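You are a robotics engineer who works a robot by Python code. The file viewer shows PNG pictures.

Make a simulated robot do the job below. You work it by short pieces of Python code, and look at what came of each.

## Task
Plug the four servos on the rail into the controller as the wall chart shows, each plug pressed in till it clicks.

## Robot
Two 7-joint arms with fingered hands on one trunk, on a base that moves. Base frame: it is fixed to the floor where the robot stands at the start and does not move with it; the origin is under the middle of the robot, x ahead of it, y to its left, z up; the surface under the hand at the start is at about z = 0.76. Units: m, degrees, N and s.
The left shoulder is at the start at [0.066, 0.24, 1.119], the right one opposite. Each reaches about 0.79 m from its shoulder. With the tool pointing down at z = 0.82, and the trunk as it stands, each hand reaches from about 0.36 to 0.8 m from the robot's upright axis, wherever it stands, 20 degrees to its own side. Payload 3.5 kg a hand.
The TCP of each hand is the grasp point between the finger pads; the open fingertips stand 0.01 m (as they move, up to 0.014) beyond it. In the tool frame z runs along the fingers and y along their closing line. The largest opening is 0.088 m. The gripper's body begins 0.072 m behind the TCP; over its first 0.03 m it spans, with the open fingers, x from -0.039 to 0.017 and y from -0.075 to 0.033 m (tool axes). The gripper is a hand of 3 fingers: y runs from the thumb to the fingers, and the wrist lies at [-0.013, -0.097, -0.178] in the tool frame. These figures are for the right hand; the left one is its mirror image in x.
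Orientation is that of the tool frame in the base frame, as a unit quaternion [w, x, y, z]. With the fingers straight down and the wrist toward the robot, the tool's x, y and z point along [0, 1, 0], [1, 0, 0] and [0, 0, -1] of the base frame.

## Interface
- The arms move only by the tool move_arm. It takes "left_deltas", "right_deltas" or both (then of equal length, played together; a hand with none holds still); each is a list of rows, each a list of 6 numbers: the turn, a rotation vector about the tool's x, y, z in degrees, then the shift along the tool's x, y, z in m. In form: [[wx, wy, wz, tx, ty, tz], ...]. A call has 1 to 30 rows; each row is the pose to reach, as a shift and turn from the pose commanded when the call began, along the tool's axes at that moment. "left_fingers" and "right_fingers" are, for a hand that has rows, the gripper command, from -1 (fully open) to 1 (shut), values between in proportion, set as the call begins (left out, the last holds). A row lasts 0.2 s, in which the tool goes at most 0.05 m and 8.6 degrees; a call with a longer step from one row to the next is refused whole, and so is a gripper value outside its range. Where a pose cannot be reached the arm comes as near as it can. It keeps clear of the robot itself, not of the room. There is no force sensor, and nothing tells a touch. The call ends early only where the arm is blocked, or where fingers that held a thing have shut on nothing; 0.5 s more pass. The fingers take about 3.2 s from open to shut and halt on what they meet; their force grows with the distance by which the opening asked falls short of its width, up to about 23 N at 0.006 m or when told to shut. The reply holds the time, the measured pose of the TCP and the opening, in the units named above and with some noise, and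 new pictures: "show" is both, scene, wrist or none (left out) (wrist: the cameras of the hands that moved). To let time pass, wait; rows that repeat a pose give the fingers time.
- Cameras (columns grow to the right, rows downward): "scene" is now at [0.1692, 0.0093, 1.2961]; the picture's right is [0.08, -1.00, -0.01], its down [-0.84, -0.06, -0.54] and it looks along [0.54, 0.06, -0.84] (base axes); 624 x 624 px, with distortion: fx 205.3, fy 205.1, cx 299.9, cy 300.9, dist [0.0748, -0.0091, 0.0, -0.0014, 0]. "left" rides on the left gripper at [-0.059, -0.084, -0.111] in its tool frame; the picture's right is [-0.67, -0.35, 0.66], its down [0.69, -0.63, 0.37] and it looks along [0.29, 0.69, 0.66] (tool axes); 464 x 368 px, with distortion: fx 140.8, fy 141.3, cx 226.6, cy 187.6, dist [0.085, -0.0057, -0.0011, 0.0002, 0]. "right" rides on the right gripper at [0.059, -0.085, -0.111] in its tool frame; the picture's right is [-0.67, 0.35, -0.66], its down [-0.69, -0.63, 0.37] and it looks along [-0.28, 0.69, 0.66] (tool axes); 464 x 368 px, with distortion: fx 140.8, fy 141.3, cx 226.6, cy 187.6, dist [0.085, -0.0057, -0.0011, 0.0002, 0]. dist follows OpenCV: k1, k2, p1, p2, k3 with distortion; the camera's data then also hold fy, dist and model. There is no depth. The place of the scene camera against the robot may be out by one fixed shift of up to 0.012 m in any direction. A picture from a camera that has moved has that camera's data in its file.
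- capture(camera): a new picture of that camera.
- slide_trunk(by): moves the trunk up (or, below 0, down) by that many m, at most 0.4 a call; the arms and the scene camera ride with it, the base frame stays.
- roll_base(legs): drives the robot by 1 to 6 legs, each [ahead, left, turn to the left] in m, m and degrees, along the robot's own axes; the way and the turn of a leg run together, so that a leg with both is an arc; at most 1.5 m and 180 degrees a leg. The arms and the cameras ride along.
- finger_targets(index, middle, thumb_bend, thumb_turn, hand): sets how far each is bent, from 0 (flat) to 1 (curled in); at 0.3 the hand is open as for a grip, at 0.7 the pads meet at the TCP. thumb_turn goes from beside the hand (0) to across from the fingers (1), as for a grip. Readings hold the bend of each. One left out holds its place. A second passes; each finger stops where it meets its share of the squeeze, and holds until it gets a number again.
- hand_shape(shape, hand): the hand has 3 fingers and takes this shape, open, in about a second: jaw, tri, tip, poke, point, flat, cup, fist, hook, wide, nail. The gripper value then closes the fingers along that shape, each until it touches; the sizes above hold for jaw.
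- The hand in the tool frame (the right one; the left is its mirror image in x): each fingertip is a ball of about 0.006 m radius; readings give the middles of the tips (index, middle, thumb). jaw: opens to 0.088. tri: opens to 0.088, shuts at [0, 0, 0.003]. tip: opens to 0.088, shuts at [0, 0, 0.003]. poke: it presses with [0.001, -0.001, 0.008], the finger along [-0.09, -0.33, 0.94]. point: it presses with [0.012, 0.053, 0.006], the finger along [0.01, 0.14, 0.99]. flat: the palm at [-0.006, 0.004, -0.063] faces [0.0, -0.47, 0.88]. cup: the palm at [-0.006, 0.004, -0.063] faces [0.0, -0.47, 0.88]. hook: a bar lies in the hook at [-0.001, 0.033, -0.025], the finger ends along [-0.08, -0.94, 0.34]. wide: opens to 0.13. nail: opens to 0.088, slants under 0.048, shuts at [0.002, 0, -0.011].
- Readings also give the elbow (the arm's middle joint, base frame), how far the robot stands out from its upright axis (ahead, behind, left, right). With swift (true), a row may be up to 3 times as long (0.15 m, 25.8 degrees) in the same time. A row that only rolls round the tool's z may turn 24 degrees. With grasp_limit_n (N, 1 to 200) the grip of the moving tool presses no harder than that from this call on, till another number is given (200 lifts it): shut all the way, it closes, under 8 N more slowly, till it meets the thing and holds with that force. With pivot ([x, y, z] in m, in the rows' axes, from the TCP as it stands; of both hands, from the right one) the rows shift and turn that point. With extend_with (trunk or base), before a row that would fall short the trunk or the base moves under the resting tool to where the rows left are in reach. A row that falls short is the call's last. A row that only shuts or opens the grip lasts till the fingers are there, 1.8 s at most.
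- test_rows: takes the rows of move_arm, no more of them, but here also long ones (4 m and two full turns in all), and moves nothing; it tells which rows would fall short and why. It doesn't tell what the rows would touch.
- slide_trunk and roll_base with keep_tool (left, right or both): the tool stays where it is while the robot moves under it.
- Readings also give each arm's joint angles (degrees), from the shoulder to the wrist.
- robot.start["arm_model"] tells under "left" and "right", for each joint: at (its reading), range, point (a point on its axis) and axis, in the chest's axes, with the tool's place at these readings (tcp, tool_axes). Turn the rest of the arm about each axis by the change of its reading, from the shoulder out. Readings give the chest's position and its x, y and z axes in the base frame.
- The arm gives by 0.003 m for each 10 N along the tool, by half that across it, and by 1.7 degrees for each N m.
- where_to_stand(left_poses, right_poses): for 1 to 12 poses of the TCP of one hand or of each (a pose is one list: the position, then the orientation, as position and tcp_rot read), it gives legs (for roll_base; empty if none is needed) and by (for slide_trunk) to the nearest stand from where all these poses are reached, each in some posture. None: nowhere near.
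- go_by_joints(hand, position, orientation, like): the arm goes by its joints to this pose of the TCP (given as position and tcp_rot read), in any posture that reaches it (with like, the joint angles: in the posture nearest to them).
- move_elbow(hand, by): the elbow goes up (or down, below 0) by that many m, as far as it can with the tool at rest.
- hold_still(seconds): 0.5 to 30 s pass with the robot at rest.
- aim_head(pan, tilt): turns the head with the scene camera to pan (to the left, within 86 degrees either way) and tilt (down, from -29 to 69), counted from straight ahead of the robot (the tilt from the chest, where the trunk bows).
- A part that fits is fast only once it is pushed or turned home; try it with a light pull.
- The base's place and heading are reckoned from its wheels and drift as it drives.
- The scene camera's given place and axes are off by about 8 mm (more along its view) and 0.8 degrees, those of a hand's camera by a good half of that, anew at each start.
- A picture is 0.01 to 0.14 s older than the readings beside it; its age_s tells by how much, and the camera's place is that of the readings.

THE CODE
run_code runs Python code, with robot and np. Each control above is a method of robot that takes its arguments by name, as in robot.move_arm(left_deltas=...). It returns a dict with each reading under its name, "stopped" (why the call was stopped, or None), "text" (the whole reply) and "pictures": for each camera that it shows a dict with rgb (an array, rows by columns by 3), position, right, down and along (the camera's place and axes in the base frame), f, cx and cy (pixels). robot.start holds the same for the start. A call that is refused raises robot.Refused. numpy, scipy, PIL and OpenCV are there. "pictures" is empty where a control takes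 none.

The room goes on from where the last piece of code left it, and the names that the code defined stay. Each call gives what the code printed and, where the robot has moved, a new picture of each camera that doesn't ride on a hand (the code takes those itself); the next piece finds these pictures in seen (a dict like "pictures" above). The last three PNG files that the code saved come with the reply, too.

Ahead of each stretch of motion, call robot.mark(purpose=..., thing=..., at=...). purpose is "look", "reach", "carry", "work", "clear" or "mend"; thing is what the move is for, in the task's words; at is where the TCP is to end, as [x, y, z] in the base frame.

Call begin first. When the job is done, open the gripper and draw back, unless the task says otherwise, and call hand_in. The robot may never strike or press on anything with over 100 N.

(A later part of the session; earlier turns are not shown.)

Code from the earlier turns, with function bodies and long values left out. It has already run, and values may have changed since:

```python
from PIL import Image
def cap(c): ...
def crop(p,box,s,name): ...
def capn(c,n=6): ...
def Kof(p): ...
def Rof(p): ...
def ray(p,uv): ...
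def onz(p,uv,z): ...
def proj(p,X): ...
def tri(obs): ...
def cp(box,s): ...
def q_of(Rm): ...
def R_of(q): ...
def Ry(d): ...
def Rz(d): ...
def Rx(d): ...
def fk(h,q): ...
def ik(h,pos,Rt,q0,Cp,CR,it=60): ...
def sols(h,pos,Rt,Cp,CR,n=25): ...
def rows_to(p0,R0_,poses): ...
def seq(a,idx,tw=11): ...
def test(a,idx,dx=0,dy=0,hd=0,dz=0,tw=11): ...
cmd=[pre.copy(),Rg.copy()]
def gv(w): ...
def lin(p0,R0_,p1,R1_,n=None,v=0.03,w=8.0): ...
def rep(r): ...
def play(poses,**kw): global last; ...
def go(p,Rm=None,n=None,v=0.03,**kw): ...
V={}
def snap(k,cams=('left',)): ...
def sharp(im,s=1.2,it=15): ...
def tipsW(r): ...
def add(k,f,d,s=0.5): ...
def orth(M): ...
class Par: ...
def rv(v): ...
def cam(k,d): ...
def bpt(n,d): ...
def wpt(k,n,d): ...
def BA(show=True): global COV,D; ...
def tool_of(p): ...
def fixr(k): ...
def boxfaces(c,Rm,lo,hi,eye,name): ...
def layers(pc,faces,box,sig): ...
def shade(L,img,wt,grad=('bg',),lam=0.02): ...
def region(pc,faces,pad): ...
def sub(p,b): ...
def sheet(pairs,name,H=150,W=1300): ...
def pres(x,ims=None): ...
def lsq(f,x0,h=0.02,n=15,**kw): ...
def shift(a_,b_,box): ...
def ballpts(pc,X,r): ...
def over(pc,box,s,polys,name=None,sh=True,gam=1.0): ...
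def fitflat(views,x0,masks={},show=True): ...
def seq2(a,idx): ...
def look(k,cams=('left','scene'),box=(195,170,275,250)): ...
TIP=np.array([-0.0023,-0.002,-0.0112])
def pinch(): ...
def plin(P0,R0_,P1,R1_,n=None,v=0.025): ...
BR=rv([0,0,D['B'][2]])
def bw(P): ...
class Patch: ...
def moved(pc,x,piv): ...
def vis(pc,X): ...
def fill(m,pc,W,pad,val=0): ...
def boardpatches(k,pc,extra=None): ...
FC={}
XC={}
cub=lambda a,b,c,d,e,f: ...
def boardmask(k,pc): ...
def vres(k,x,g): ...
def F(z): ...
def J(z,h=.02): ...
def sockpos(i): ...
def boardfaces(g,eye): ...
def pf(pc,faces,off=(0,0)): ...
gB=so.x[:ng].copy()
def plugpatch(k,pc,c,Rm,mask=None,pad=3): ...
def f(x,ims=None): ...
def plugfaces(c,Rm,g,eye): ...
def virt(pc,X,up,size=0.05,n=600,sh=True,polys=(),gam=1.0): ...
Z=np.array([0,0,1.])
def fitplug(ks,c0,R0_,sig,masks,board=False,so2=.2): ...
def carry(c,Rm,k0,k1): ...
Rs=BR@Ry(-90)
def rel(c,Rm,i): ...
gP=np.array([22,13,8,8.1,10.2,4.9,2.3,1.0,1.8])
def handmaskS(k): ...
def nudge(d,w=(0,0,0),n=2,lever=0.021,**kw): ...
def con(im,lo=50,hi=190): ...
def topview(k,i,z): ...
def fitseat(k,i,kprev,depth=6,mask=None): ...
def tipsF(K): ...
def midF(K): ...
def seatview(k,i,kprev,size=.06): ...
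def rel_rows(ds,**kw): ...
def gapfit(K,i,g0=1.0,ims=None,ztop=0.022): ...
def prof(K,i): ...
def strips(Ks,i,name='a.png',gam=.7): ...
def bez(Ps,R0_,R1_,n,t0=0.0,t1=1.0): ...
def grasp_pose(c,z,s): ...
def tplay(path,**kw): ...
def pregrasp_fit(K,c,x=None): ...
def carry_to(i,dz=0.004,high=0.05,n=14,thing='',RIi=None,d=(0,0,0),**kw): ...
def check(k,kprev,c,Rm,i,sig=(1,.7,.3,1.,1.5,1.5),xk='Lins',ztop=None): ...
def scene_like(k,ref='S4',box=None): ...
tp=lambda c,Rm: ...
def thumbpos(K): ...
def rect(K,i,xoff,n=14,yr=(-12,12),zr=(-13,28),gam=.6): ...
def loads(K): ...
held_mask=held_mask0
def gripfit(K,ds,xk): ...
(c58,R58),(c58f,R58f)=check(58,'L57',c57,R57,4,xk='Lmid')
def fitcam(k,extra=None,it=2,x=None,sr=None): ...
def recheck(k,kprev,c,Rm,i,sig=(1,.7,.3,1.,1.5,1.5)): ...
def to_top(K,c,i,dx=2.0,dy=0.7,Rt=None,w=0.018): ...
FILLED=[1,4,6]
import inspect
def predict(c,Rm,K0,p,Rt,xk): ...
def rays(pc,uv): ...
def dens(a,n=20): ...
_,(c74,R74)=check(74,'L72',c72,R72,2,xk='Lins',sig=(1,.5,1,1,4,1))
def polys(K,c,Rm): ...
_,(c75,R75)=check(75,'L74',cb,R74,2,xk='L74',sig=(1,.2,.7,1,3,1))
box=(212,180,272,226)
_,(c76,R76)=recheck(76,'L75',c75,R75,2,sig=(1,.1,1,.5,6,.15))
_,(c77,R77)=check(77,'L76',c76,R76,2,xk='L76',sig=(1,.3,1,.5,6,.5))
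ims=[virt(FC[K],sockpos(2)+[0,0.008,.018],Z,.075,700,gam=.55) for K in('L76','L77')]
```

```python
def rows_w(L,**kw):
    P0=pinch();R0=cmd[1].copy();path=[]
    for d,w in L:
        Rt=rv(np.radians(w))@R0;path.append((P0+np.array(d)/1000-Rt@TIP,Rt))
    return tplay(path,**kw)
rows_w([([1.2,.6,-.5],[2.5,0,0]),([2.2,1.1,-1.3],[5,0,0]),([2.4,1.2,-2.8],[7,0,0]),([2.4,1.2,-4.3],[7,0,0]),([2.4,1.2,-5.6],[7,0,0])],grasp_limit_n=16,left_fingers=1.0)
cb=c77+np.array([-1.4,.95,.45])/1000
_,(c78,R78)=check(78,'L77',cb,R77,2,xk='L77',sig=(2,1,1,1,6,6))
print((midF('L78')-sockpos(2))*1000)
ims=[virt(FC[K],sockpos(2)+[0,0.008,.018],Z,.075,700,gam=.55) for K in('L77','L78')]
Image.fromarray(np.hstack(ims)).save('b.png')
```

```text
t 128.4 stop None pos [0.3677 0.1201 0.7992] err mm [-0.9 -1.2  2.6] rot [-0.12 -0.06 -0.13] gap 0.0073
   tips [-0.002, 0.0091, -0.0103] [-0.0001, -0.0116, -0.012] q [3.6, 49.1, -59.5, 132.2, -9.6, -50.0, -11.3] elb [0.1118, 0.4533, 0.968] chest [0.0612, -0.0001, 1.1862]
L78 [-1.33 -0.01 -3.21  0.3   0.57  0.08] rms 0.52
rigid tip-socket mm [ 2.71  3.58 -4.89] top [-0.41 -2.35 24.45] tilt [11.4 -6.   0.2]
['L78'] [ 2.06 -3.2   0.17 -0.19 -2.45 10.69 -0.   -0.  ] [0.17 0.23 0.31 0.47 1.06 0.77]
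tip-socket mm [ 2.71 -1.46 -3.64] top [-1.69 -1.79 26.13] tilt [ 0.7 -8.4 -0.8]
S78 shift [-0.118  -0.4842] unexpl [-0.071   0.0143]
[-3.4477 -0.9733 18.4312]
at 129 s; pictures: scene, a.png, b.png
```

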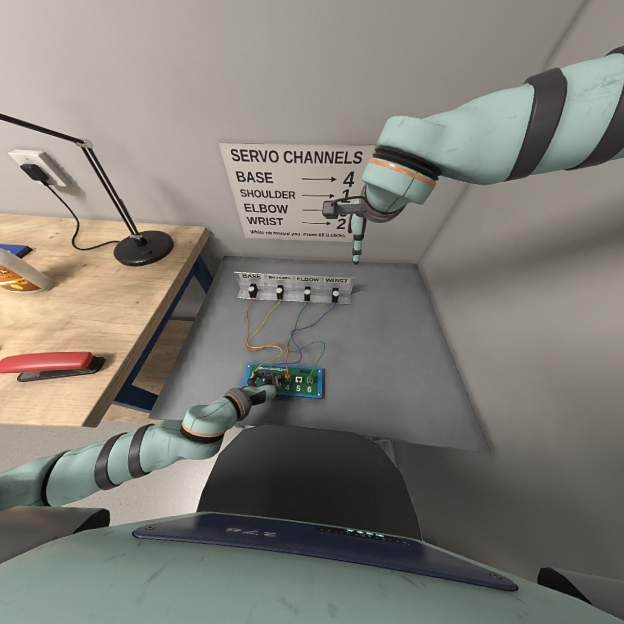

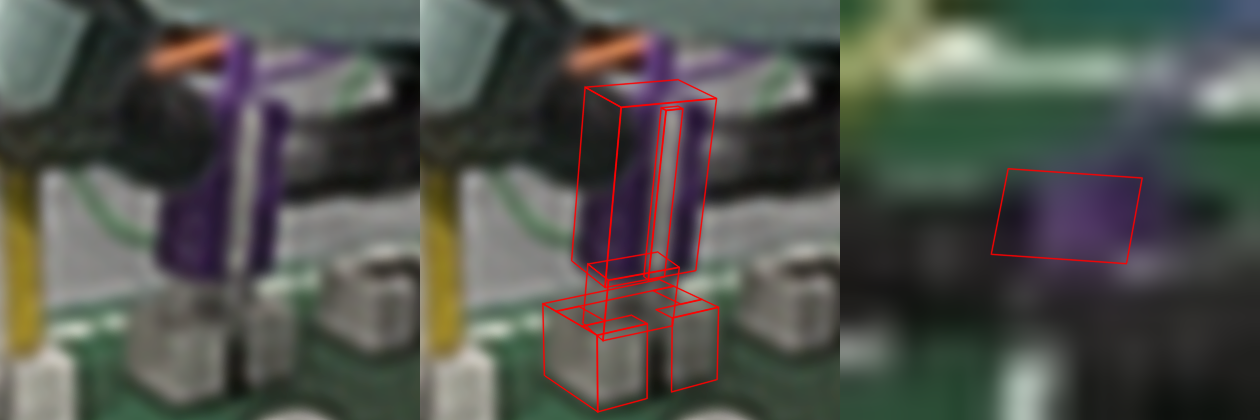

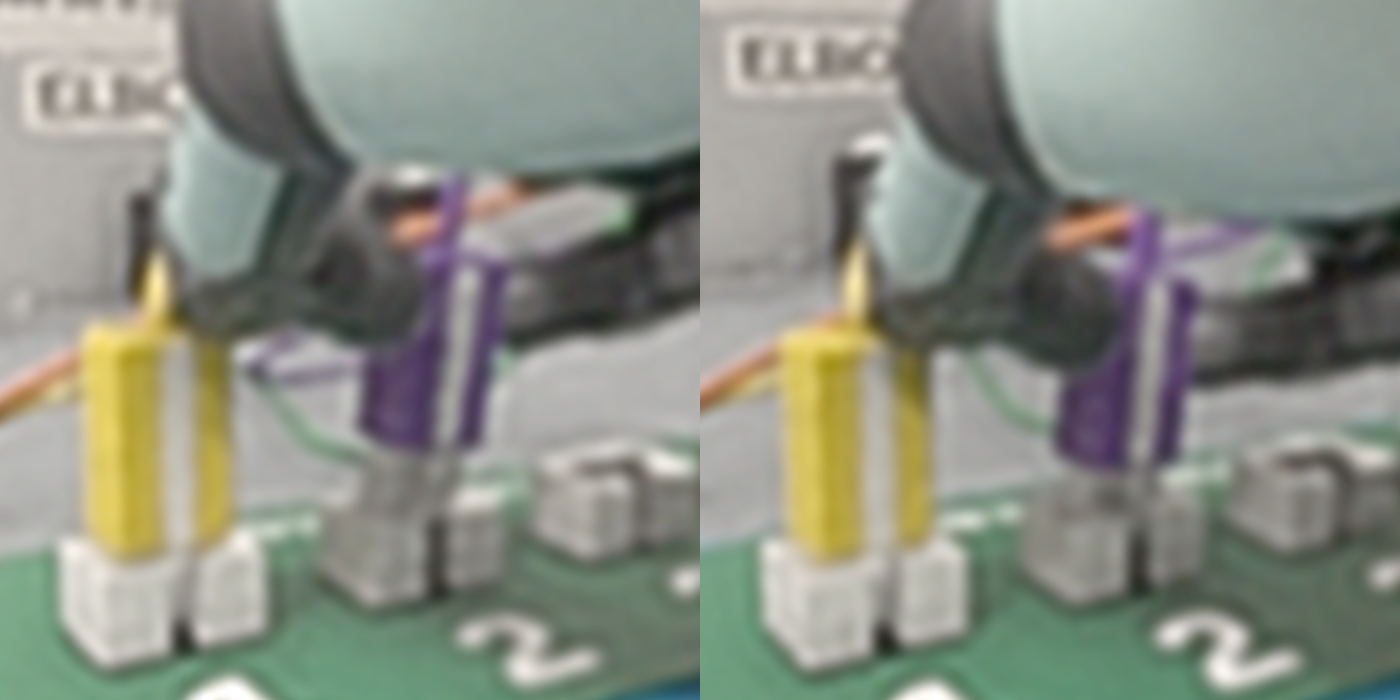

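```python
def fit_in(K,i,z0=-3,w0=(4,-2,0),mask=True,sxy=.3):
    def pose(x):
        Rm=rv(np.radians(x[3:6]))@Rs;return sockpos(i)+BR@x[:3]/1000+Rm[:,0]*.0081,Rm
    x0=np.array([0,0,z0,*w0],float);PT=plugpatch(K,FC[K],*pose(x0),held_mask if mask else None);pc=FC[K]
    def f(d):
        x=x0+d;c,Rm=pose(x)
        return np.concatenate([PT.res(pf(pc,boardfaces(gB,pc['position'])+plugfaces(c,Rm,gP,pc['position']),np.zeros(2)),None),d/np.array([sxy,sxy,5,2,2,.5])*2])
    so=lsq(f,np.zeros(6),n=15);c,Rm=pose(x0+so.x);print(K,end=' ');rel(c,Rm,i);return c,Rm
for K,i,z,w in[('L77',2,-1.5,(4,-5,0)),('L59',4,-3,(0,0,0)),('L33',6,-3,(0,0,0)),('L46',1,-3,(0,0,0))]: fit_in(K,i,z,w,sxy=.1)
c78,R78=fit_in('L78',2,sxy=.1)
ims=[virt(FC[K],sockpos(i)+[0,0,.010],Z,.045,460,gam=.6) for K,i in(('L78',2),('L59',4),('L60',4),('L33',6),('L34',6),('L46',1))]
Image.fromarray(np.vstack([np.hstack(ims[:3]),np.hstack(ims[3:])])).save('b.png')
```

```text
L77 tip-socket mm [ 0.14  0.18 -1.45] top [-1.98 -2.37 28.47] tilt [ 4.9 -4.   0.3]
L59 tip-socket mm [-0.09 -0.13  1.74] top [ 0.92  0.06 31.82] tilt [-0.4  1.9  0.3]
L33 tip-socket mm [ 0.12  0.15 -2.15] top [-0.49  0.21 27.94] tilt [-0.1 -1.2  0.2]
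L46 tip-socket mm [ 0.1   0.13 -1.3 ] top [-0.01  0.29 28.8 ] tilt [-0.3 -0.2 -0.3]
L78 tip-socket mm [ 0.07  0.07 -2.9 ] top [-0.88 -2.11 27.11] tilt [ 4.2 -1.8  0.1]
at 129 s; pictures: b.png
```

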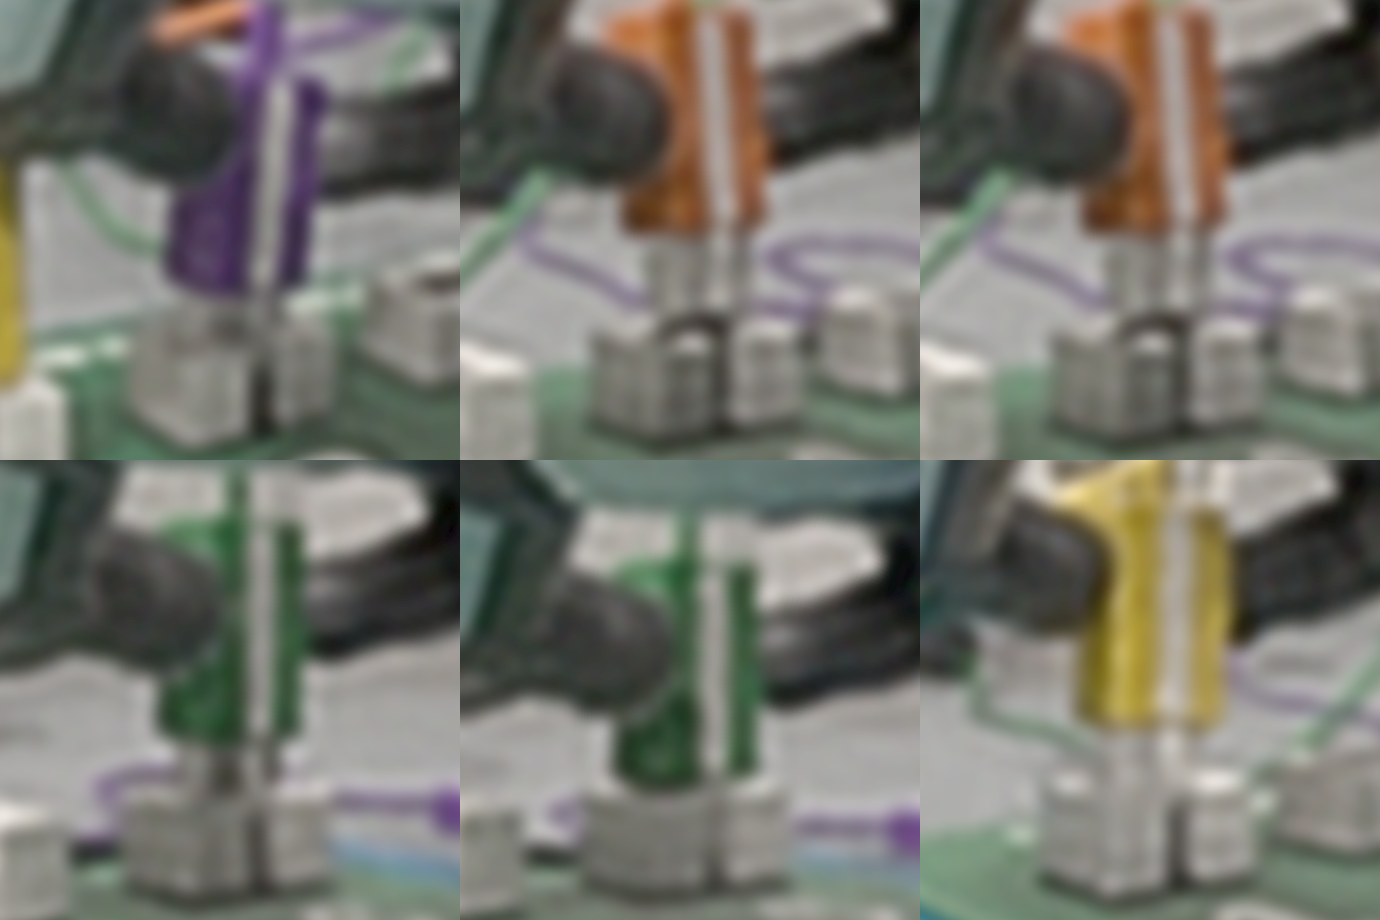

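```python
rows_w([([.4,1.1,-.4],[2,0,0]),([.7,2.0,-1.2],[4,0,0]),([.7,2.1,-2.4],[4,0,0])])
def look_in(k,kprev,i=2,**kw):
    snap(k,('left','scene'));K='L%s'%k;fixr(K);V[K]['filled']=list(set(FILLED+[i]));fitcam(K,x=XC[kprev][1],it=2)
    c,Rm=fit_in(K,i,sxy=.1,**kw);print('mid',((midF(K)-sockpos(i))*1000).round(1))
    ims=[virt(FC[q],sockpos(i)+[0,0.008,.018],Z,.075,700,gam=.55) for q in(kprev,K)]
    Image.fromarray(np.hstack(ims)).save('b.png')
    Image.fromarray(np.hstack([virt(FC[K],sockpos(i)+[0,0,.012],Z,.05,420,polys=polys(K,c,Rm),gam=.7),topview('S%s'%k,i,c[2]+.022-sockpos(i)[2])])).save('a.png')
    return c,Rm
c79,R79=look_in(79,'L78',z0=-4,w0=(1,-1,0))
```

```text
t 129.3 stop None pos [0.3684 0.1202 0.7988] err mm [-0.9 -3.5  4.6] rot [-0.45 -0.12 -0.11] gap 0.0078
   tips [-0.0012, 0.0097, -0.0098] [-0.0025, -0.0126, -0.0126] q [4.6, 48.2, -60.4, 132.6, -7.2, -55.0, -13.2] elb [0.1165, 0.446, 0.9614] chest [0.0632, -0.0016, 1.1858]
L79 [-1.38 -0.74 -2.98  0.32  0.58  0.06] rms 0.51
L79 tip-socket mm [ 0.01 -0.   -2.89] top [-1.49 -1.84 27.12] tilt [ 3.5 -2.9  0.1]
mid [-3.3 -0.9 17.9]
S79 shift [-0.2664 -0.488 ] unexpl [-0.0769  0.0187]
at 129 s; pictures: scene, b.png, a.png
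```

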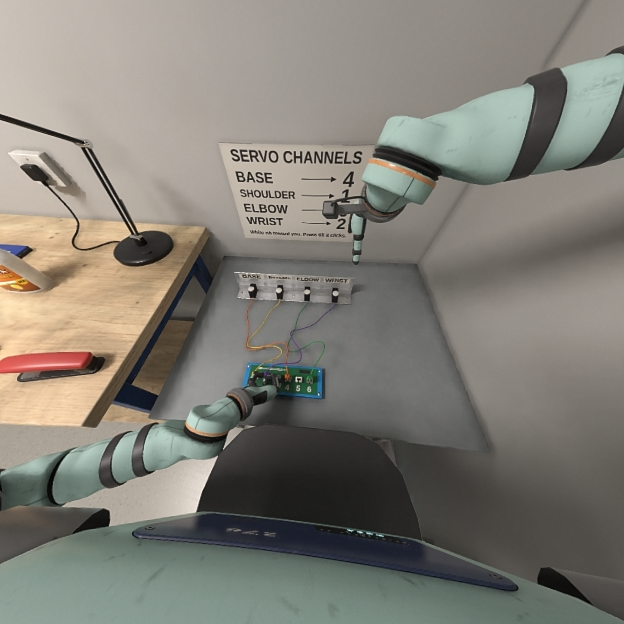

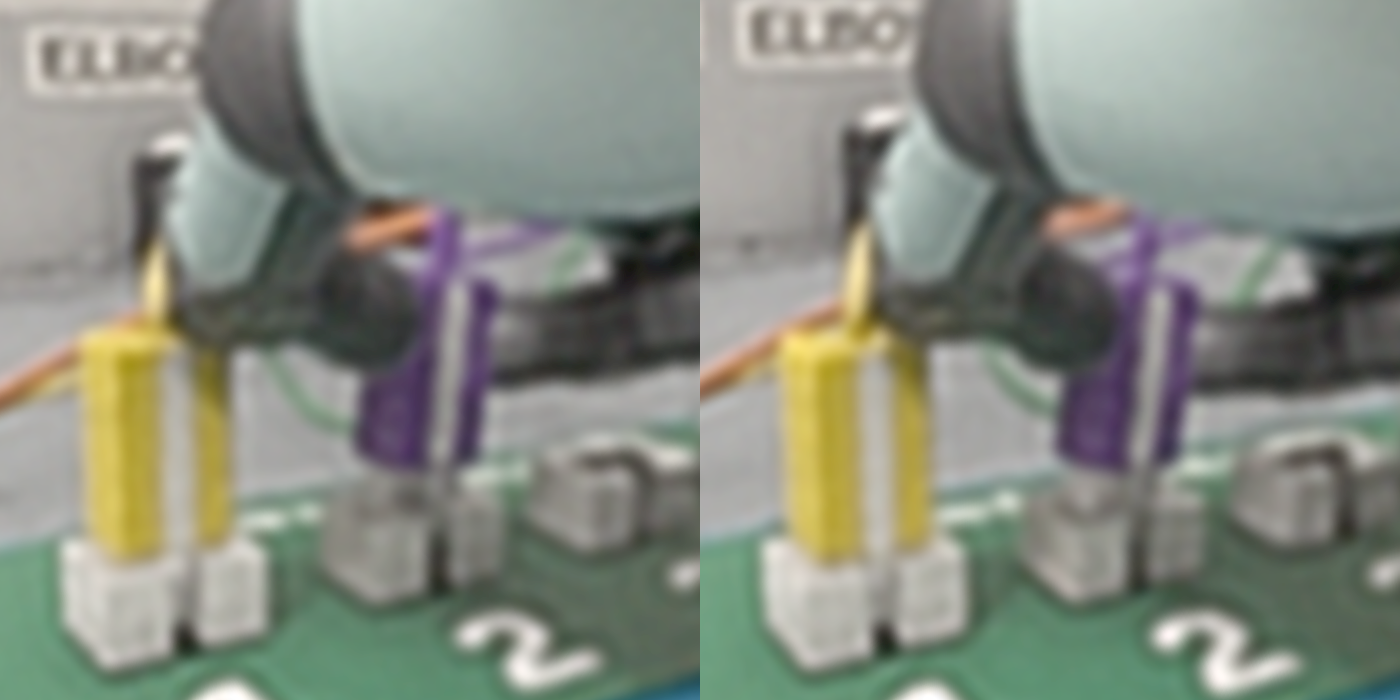

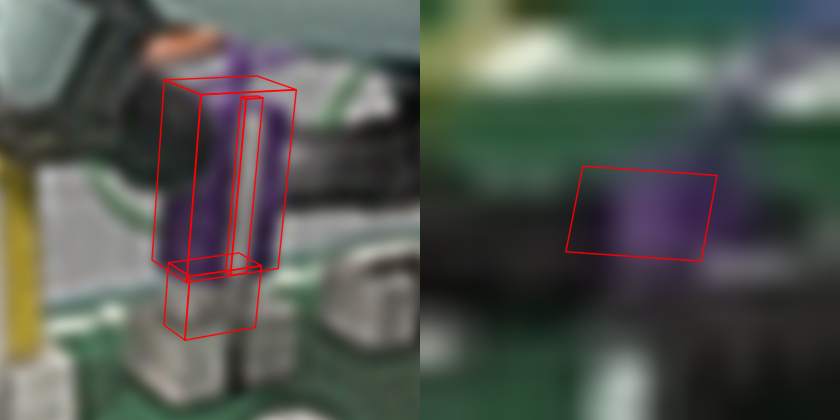

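```python
res={}
for K,i in[('L61',4),('L62',4),('L63',4),('L64',4),('L65',4),('L47',1),('L48',1)]:
    try: res[K]=fit_in(K,i,-3.5,(0,0,0),sxy=.1)
    except Exception as e: print(K,e)
res['L79']=(c79,R79)
ks=(('L79',2),('L62',4),('L63',4),('L64',4))
Image.fromarray(np.vstack([np.hstack([virt(FC[K],sockpos(i)+[0,0,.010],Z,.045,400,gam=.6,polys=polys(K,*res[K]) if p else []) for K,i in ks]) for p in(0,1)])).save('b.png')
```

```text
L61 tip-socket mm [-0.04 -0.07  1.12] top [ 0.78 -0.08 31.21] tilt [0.  1.6 0.2]
L62 tip-socket mm [-0.01 -0.03 -1.87] top [ 0.09  0.54 28.23] tilt [-1.1  0.2  0.1]
L63 tip-socket mm [-0.04 -0.05 -2.67] top [-1.09 -1.18 27.39] tilt [ 2.1 -2.   0.2]
L64 tip-socket mm [-0.03 -0.04 -4.92] top [ 0.52  1.56 25.14] tilt [-3.1  1.   0.1]
L65 tip-socket mm [ 0.06  0.02 -3.81] top [ 3.4   2.11 26.03] tilt [-4.   6.4  0.3]
L47 tip-socket mm [ 0.05  0.07 -7.52] top [ 0.86  1.08 22.55] tilt [-1.9  1.5 -0.1]
L48 tip-socket mm [ 0.05  0.05 -6.39] top [-0.07  0.75 23.7 ] tilt [-1.3 -0.2 -0. ]
at 129 s; pictures: b.png
```

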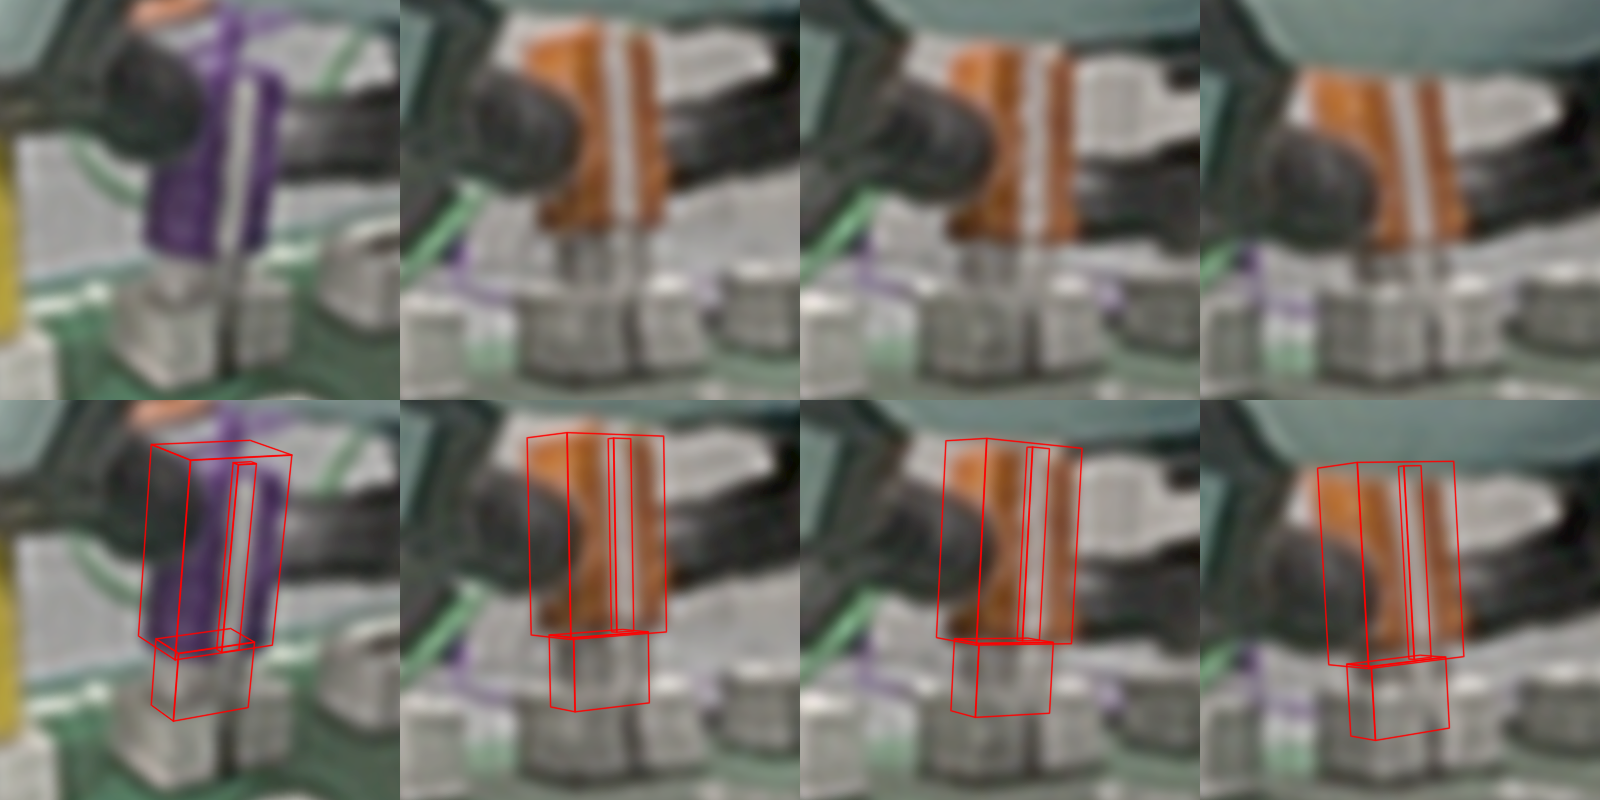

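```python
ks=(('L63',4),('L64',4),('L65',4),('L66',4))
Image.fromarray(np.hstack([virt(FC[K],sockpos(i)+[0,0,.014],Z,.055,400,gam=.6) for K,i in ks])).save('b.png')
for K in ['L61','L62','L63','L64','L65','L66','L76','L77','L78','L79']:
    r=V[K]['r'];i=4 if K<'L70' else 2
    print(K,((midF(K)-sockpos(i))*1000).round(1),r['left_fingertips'][0],r['left_fingertips'][2],r['left_finger_gap'],r.get('chest'),r['chest axes'][2])
print([ (j['range']) for j in robot.start['arm_model']['left']['joints']] if 'joints' in robot.start['arm_model']['left'] else robot.start['arm_model']['left'].keys())
Image.fromarray(np.hstack([virt(FC[K],sockpos(2)+[0,0.02,.023],Z,.035,520,gam=.45) for K in('L77','L78','L79')])).save('a.png')
```

```text
L61 [-3.5  1.1 19.4] [-0.0018, 0.0094, -0.01] [-0.002, -0.0124, -0.0119] 0.0077 None [0.1, 0.0003, 0.995]
L62 [-3.9  1.5 14.9] [-0.003, 0.0088, -0.0098] [-0.0022, -0.012, -0.0124] 0.0085 None [0.1, 0.0003, 0.995]
L63 [-3.1  0.3 11.7] [-0.0054, 0.0093, -0.01] [-0.0003, -0.0109, -0.0131] 0.0083 None [0.0996, 0.0, 0.995]
L64 [-4.4  2.7  9.2] [-0.0032, 0.0085, -0.0109] [-0.0004, -0.0118, -0.0121] 0.0082 None [0.0992, -0.0002, 0.9951]
L65 [ 0.6  2.1 31.4] [-0.0025, 0.0153, -0.0107] [-0.0028, -0.0162, -0.0118] 0.0183 None [0.1004, 0.0004, 0.9949]
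L66 [ 0.5 -0.2 27.2] [-0.0041, 0.0012, -0.0118] [-0.0011, -0.0044, -0.0121] 0.0002 None [0.1, 0.0, 0.995]
L76 [-4.4 -0.8 24.9] [-0.002, 0.0091, -0.0103] [-0.0024, -0.0123, -0.011] 0.0071 None [0.1009, 0.0006, 0.9949]
L77 [-5.6 -1.5 22.3] [-0.002, 0.0091, -0.0103] [-0.0011, -0.0119, -0.0111] 0.0072 None [0.1007, 0.0004, 0.9949]
L78 [-3.4 -1.  18.4] [-0.002, 0.0091, -0.0103] [-0.0001, -0.0116, -0.012] 0.0073 None [0.1003, -0.0004, 0.995]
L79 [-3.3 -0.9 17.9] [-0.0012, 0.0097, -0.0098] [-0.0025, -0.0126, -0.0126] 0.0078 None [0.1002, -0.0012, 0.995]
dict_keys(['at', 'range', 'point', 'axis', 'slides', 'tcp', 'tool_axes'])
at 129 s; pictures: b.png, a.png
```

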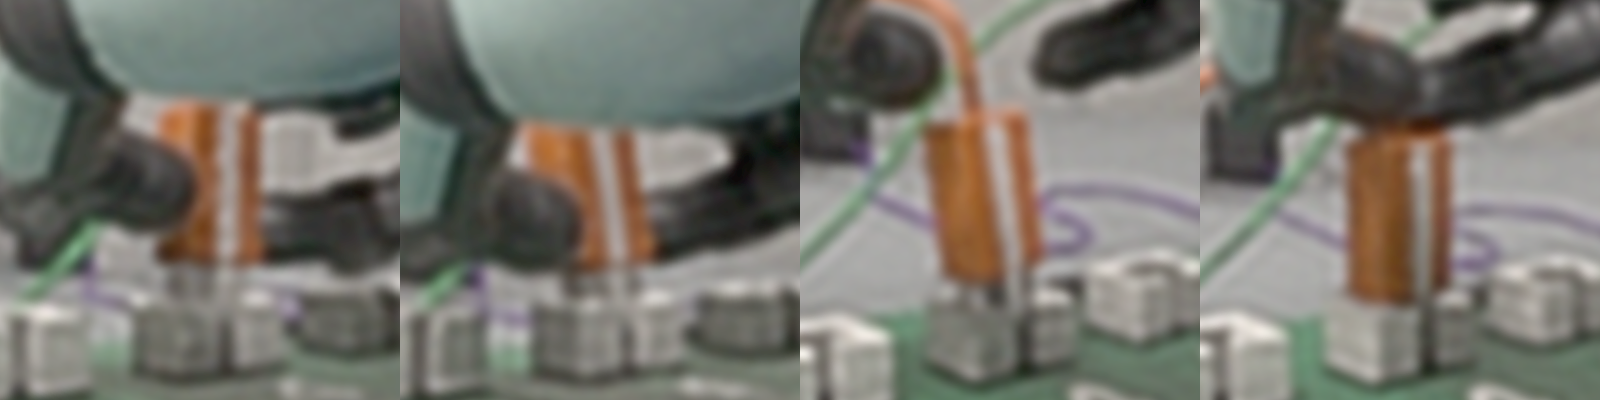

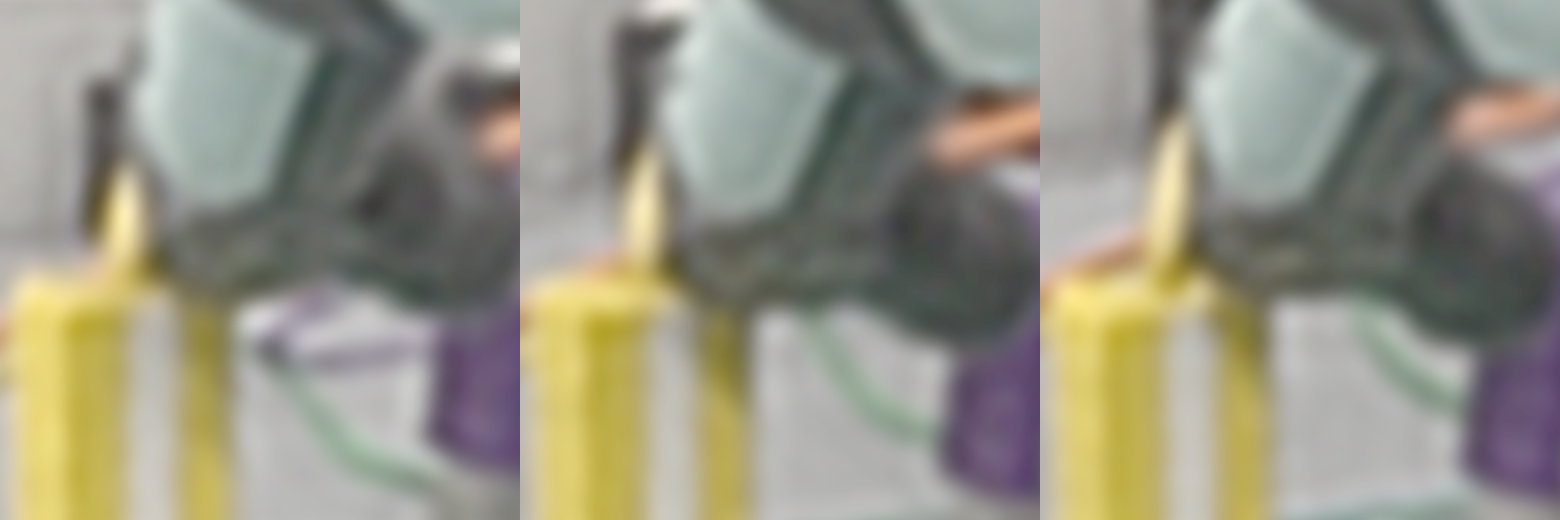

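```python
robot.mark(purpose="work",thing="press WRIST servo plug home in channel 2",at=[float(x) for x in cmd[0]+[.0014,-.003,.008]])
rows_w([([-.6,-2.2,2.8],[0,0,0]),([-.9,-3.0,4.2],[0,0,0]),([-.9,-3.0,4.9],[0,0,0]),([-.3,-3.2,10.5],[-4,0,0]),([.6,-3.5,16.5],[-9.5,0,0]),([1.4,-3.9,20.3],[-14,0,0])],left_fingers=gv(0.019),grasp_limit_n=200)
c80,R80=look_in(80,'L76',z0=-3,w0=(3,0,0),mask=False)
```

```text
t 130.9 stop None pos [0.3707 0.1182 0.8141] err mm [ 0.  -0.5 -0.6] rot [0.01 0.05 0.01] gap 0.0192
   tips [-0.002, 0.0158, -0.0105] [-0.0026, -0.0162, -0.0107] q [0.2, 51.3, -55.0, 132.9, -14.3, -38.2, -6.9] elb [0.0945, 0.4619, 0.9742] chest [0.0629, -0.0001, 1.1865]
L80 [-2.31 -0.46 -1.03  0.41  0.66  0.18] rms 0.56
L80 tip-socket mm [ 0.03 -0.04 -4.56] top [ 0.77 -3.19 25.36] tilt [6.  1.4 0.4]
mid [-1.6 -1.9 34.2]
S80 shift [ 0.171  -0.3932] unexpl [-0.0374 -0.0192]
at 131 s; pictures: scene, b.png, a.png
```

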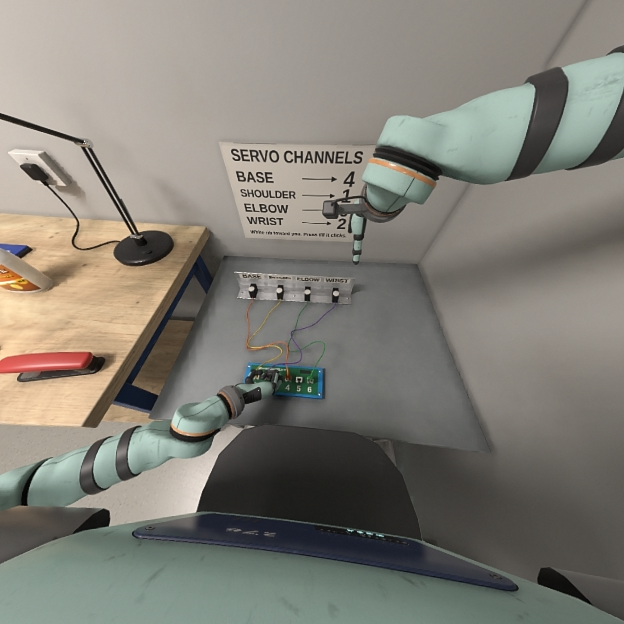

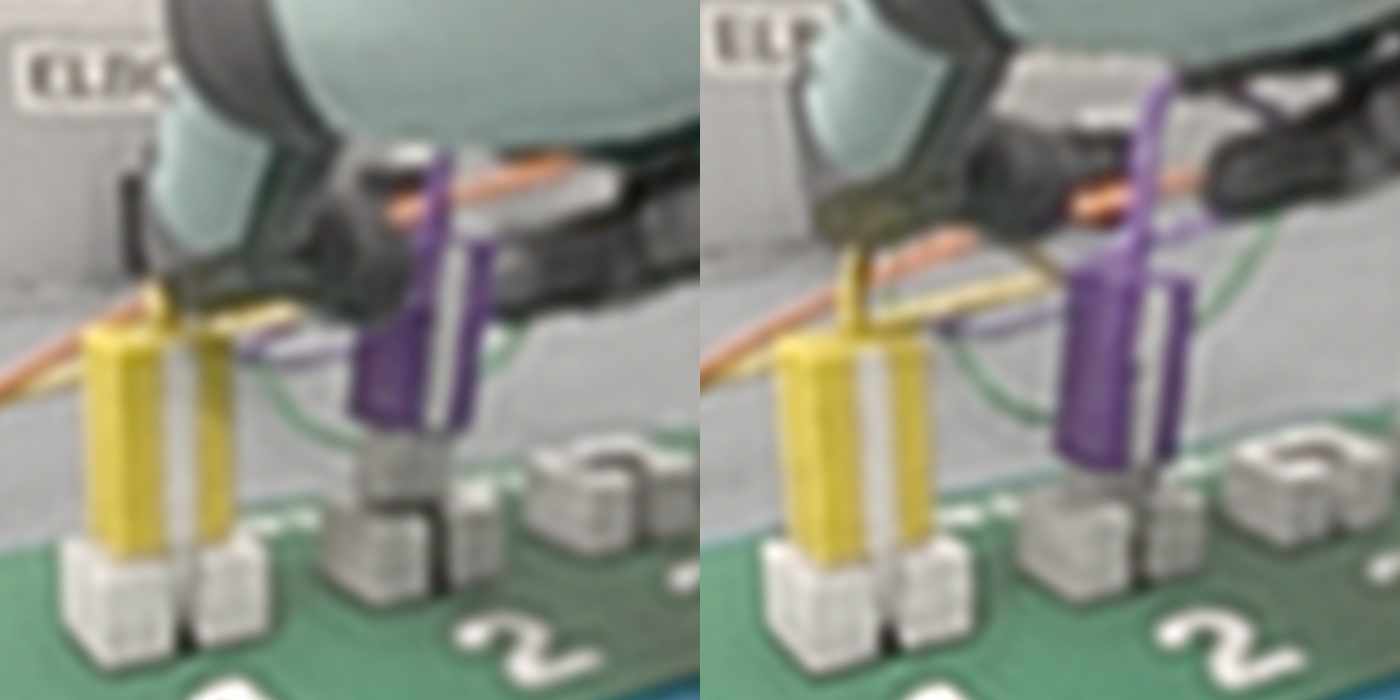

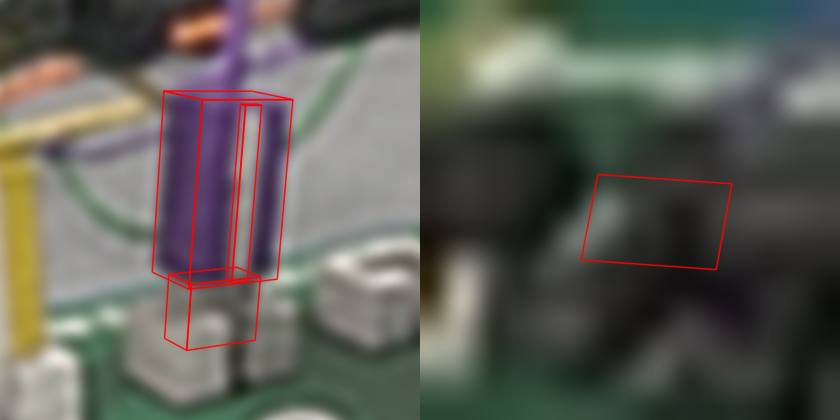

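```python
rel_rows([[0.6,-.3,-.5],[1.2,-.5,-1],[1.3,-.5,-1.5],[1.3,-.4,-3.5],[1.3,.5,-6.5],[1.3,1.5,-9.5],[1.3,2.0,-12],[1.3,2.0,-14]],left_fingers=gv(0.001))
FILLED=[1,2,4,6]
c81,R81=look_in(81,'L80',z0=-7.5,w0=(0,0,0),mask=False)
print(last['chest axes'][2])
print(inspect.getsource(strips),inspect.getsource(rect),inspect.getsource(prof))
```

```text
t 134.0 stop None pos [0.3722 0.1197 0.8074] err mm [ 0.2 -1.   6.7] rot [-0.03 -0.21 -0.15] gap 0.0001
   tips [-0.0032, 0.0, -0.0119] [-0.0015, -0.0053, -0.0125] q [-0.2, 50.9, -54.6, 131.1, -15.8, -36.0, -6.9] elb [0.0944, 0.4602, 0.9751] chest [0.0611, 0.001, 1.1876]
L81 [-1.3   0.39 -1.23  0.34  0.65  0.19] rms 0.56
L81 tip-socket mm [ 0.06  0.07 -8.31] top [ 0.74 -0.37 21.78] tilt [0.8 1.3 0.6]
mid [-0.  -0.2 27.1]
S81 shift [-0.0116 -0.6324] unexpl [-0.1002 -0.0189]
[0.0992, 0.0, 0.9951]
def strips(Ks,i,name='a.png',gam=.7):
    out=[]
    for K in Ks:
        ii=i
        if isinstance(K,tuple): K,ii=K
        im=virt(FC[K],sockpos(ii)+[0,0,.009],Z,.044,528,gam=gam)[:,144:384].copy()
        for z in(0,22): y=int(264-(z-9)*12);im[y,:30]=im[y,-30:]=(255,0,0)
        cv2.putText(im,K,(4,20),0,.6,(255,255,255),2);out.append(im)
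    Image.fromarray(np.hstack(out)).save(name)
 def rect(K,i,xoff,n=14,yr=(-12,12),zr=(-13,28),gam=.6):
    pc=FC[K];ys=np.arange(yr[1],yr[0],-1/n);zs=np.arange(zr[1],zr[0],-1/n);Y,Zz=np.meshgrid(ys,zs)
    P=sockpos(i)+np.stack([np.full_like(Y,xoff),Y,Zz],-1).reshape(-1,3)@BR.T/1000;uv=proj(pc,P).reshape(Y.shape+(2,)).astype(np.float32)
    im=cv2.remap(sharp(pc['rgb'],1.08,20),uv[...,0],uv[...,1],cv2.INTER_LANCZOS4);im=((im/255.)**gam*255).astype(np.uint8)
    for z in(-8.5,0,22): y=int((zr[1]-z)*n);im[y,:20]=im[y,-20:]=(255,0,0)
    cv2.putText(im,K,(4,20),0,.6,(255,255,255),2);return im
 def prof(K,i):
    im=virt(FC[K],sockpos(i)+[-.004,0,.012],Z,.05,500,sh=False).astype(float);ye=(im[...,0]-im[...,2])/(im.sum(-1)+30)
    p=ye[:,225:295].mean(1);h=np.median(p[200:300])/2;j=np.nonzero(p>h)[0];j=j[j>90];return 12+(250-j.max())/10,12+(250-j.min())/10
at 134 s; pictures: scene, b.png, a.png
```

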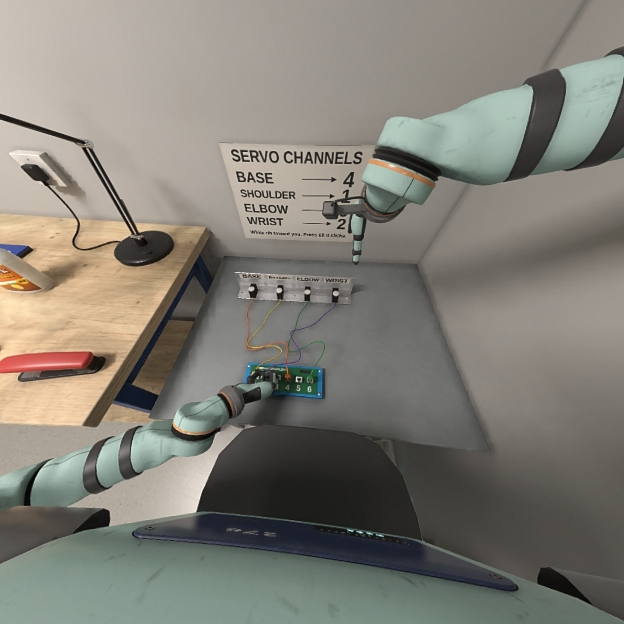

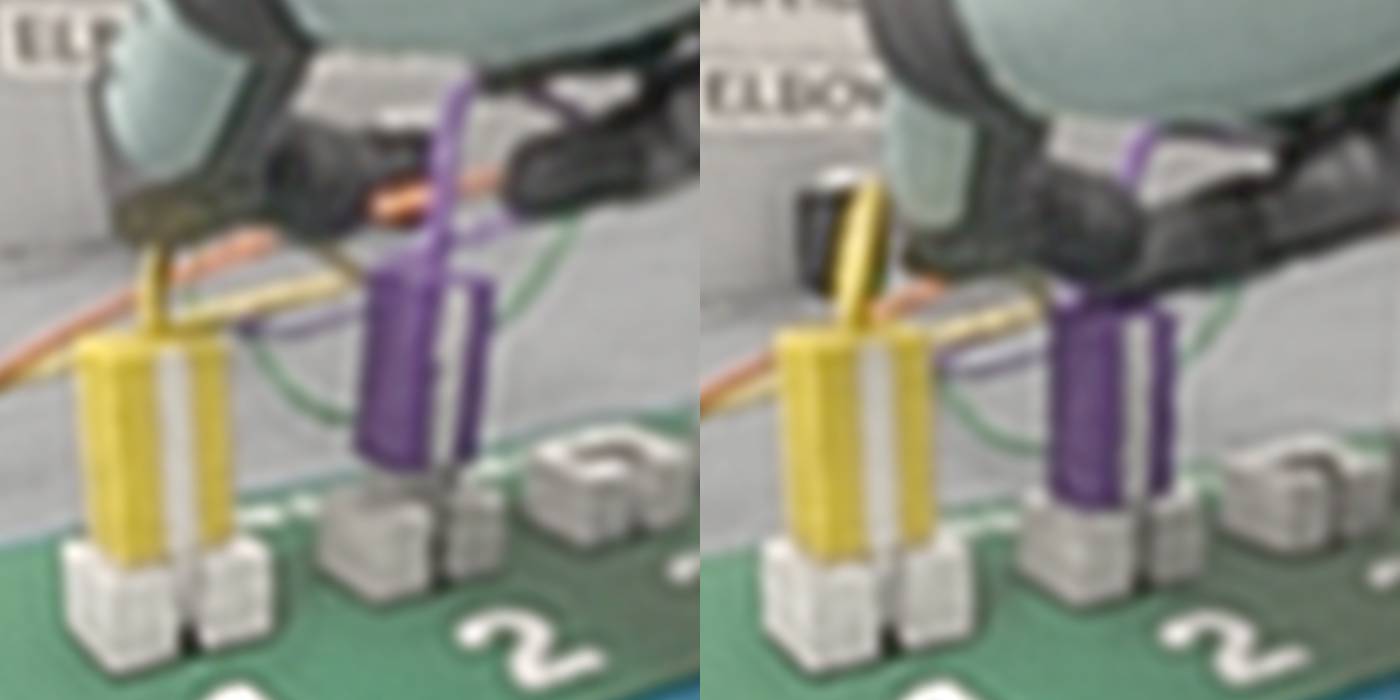

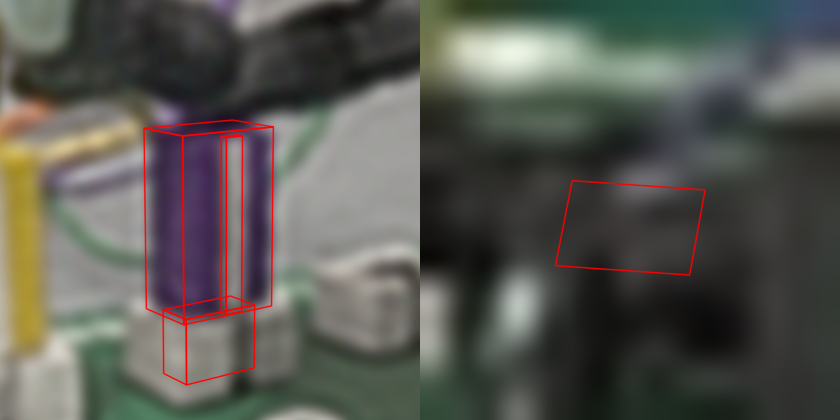

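```python
robot.mark(purpose="work",thing="light pull on WRIST servo plug",at=[float(x) for x in cmd[0]+[-.001,.002,-.003]])
rows_w([([0,0,5.5],[0,0,0]),([0,.4,8.5],[0,0,0]),([0,1,9],[2,0,1]),([-.5,1.2,6.5],[6.5,0,3]),([-1,1.1,1.5],[11.5,0,5]),([-1.2,.8,-2.7],[14,0,6])],left_fingers=gv(0.016))
c82,R82=look_in(82,'L79',z0=-8,w0=(0,0,0))
```

```text
t 135.6 stop None pos [0.3705 0.1223 0.799 ] err mm [-0.4 -1.4  1.1] rot [0.38 0.02 0.11] gap 0.0188
   tips [-0.002, 0.0143, -0.0107] [-0.0003, -0.0168, -0.012] q [1.6, 43.3, -58.9, 132.0, -9.7, -61.5, -11.0] elb [0.0975, 0.4297, 0.9486] chest [0.0631, -0.0005, 1.1874]
L82 [-1.02  1.36 -2.81  0.18  0.58  0.11] rms 0.51
L82 tip-socket mm [ 0.03 -0.   -8.78] top [ 0.28 -0.   21.32] tilt [-0.   0.5  0.2]
mid [-1.6  0.8 17.9]
S82 shift [ 0.0569 -0.2391] unexpl [-0.0969  0.0046]
at 136 s; pictures: scene, b.png, a.png
```

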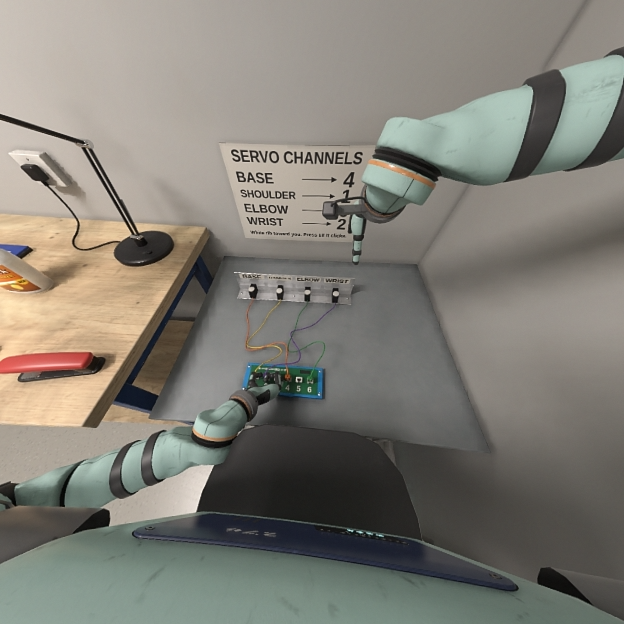

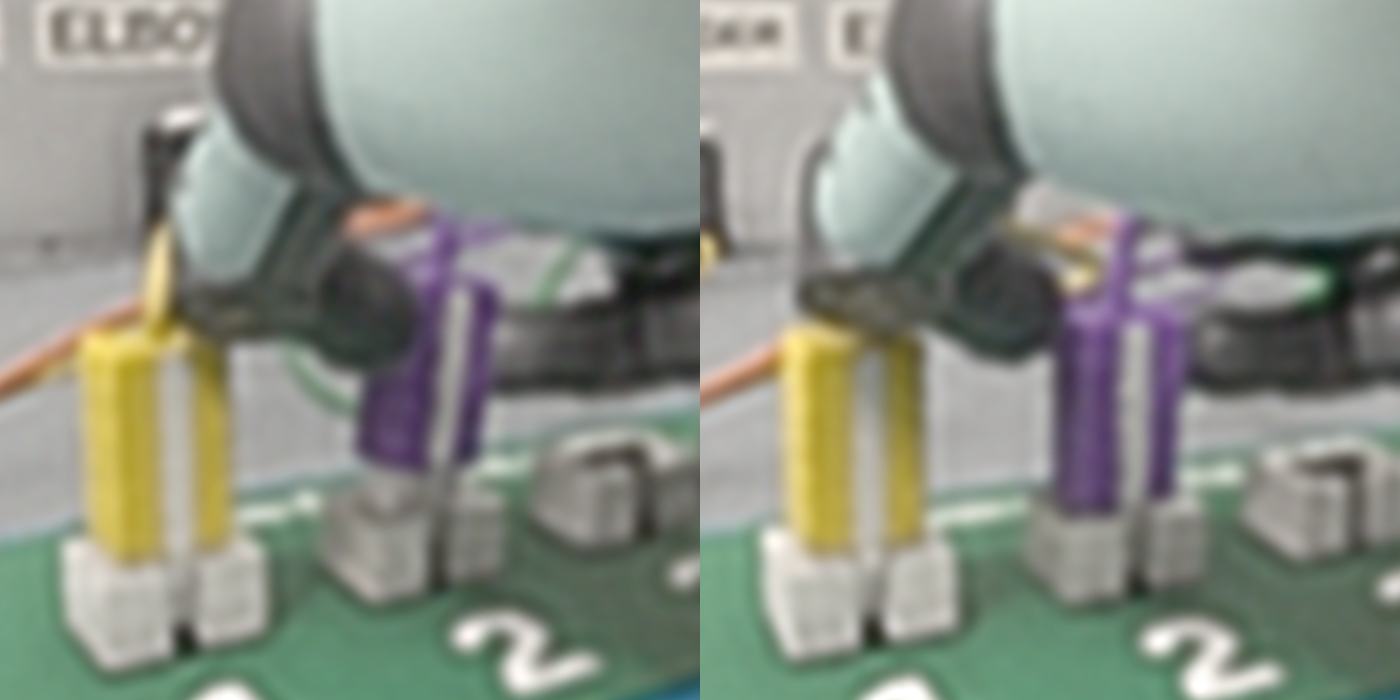

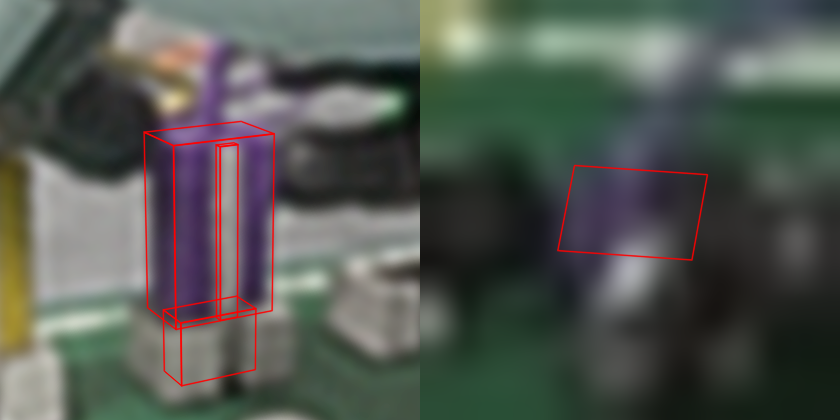

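```python
rel_rows([[0,-.2,0],[0,-.3,0],[0,-.3,0]],left_fingers=1.0,grasp_limit_n=10)
c83,R83=look_in(83,'L82',z0=-8,w0=(0,0,0))
T=last['left_fingertips'];print(T)
if 0.0195<T[0][1]-T[2][1]<0.0245:
    rel_rows([[0,0,1.8],[0,0,3.5]])
    c84,R84=look_in(84,'L83',z0=-8,w0=(0,0,0))
    strips(['L81','L82','L83','L84'],2,gam=.6)
```

```text
t 137.3 stop None pos [0.3711 0.1216 0.7988] err mm [ 0.2 -1.8  0.9] rot [-0.09  0.03  0.25] gap 0.0096
   tips [-0.0028, 0.009, -0.0107] [-0.0028, -0.0127, -0.0112] q [1.6, 43.4, -58.7, 131.9, -9.7, -61.1, -10.8] elb [0.0975, 0.4297, 0.9486] chest [0.0634, -0.0004, 1.1874]
L83 [-1.26  0.15 -2.23  0.13  0.56  0.14] rms 0.49
L83 tip-socket mm [ 0.05  0.02 -8.35] top [-0.47  0.5  21.74] tilt [-0.9 -1.   0.1]
mid [-0.8  1.  17.8]
S83 shift [ 0.0597 -0.1903] unexpl [-0.0966  0.0116]
[[-0.0028, 0.009, -0.0107], [0.0073, -0.0025, -0.0473], [-0.0028, -0.0127, -0.0112]]
t 138.2 stop None pos [0.3717 0.1215 0.8025] err mm [ 0.8 -1.9  1.1] rot [ 0.13 -0.09  0.09] gap 0.0084
   tips [-0.0028, 0.009, -0.0107] [-0.0028, -0.0127, -0.0112] q [1.6, 43.4, -58.7, 132.4, -9.4, -61.6, -11.0] elb [0.0975, 0.4297, 0.9486] chest [0.0636, -0.0002, 1.1874]
L84 [-1.45 -0.14 -2.72  0.14  0.6   0.14] rms 0.52
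L84 tip-socket mm [ 0.06  0.03 -9.06] top [ 1.3  -0.62 21.01] tilt [1.2 2.4 0.1]
mid [-0.9  0.6 20.2]
S84 shift [ 0.1196 -0.1703] unexpl [-0.0583  0.0092]
at 138 s; pictures: scene, b.png, a.png
```

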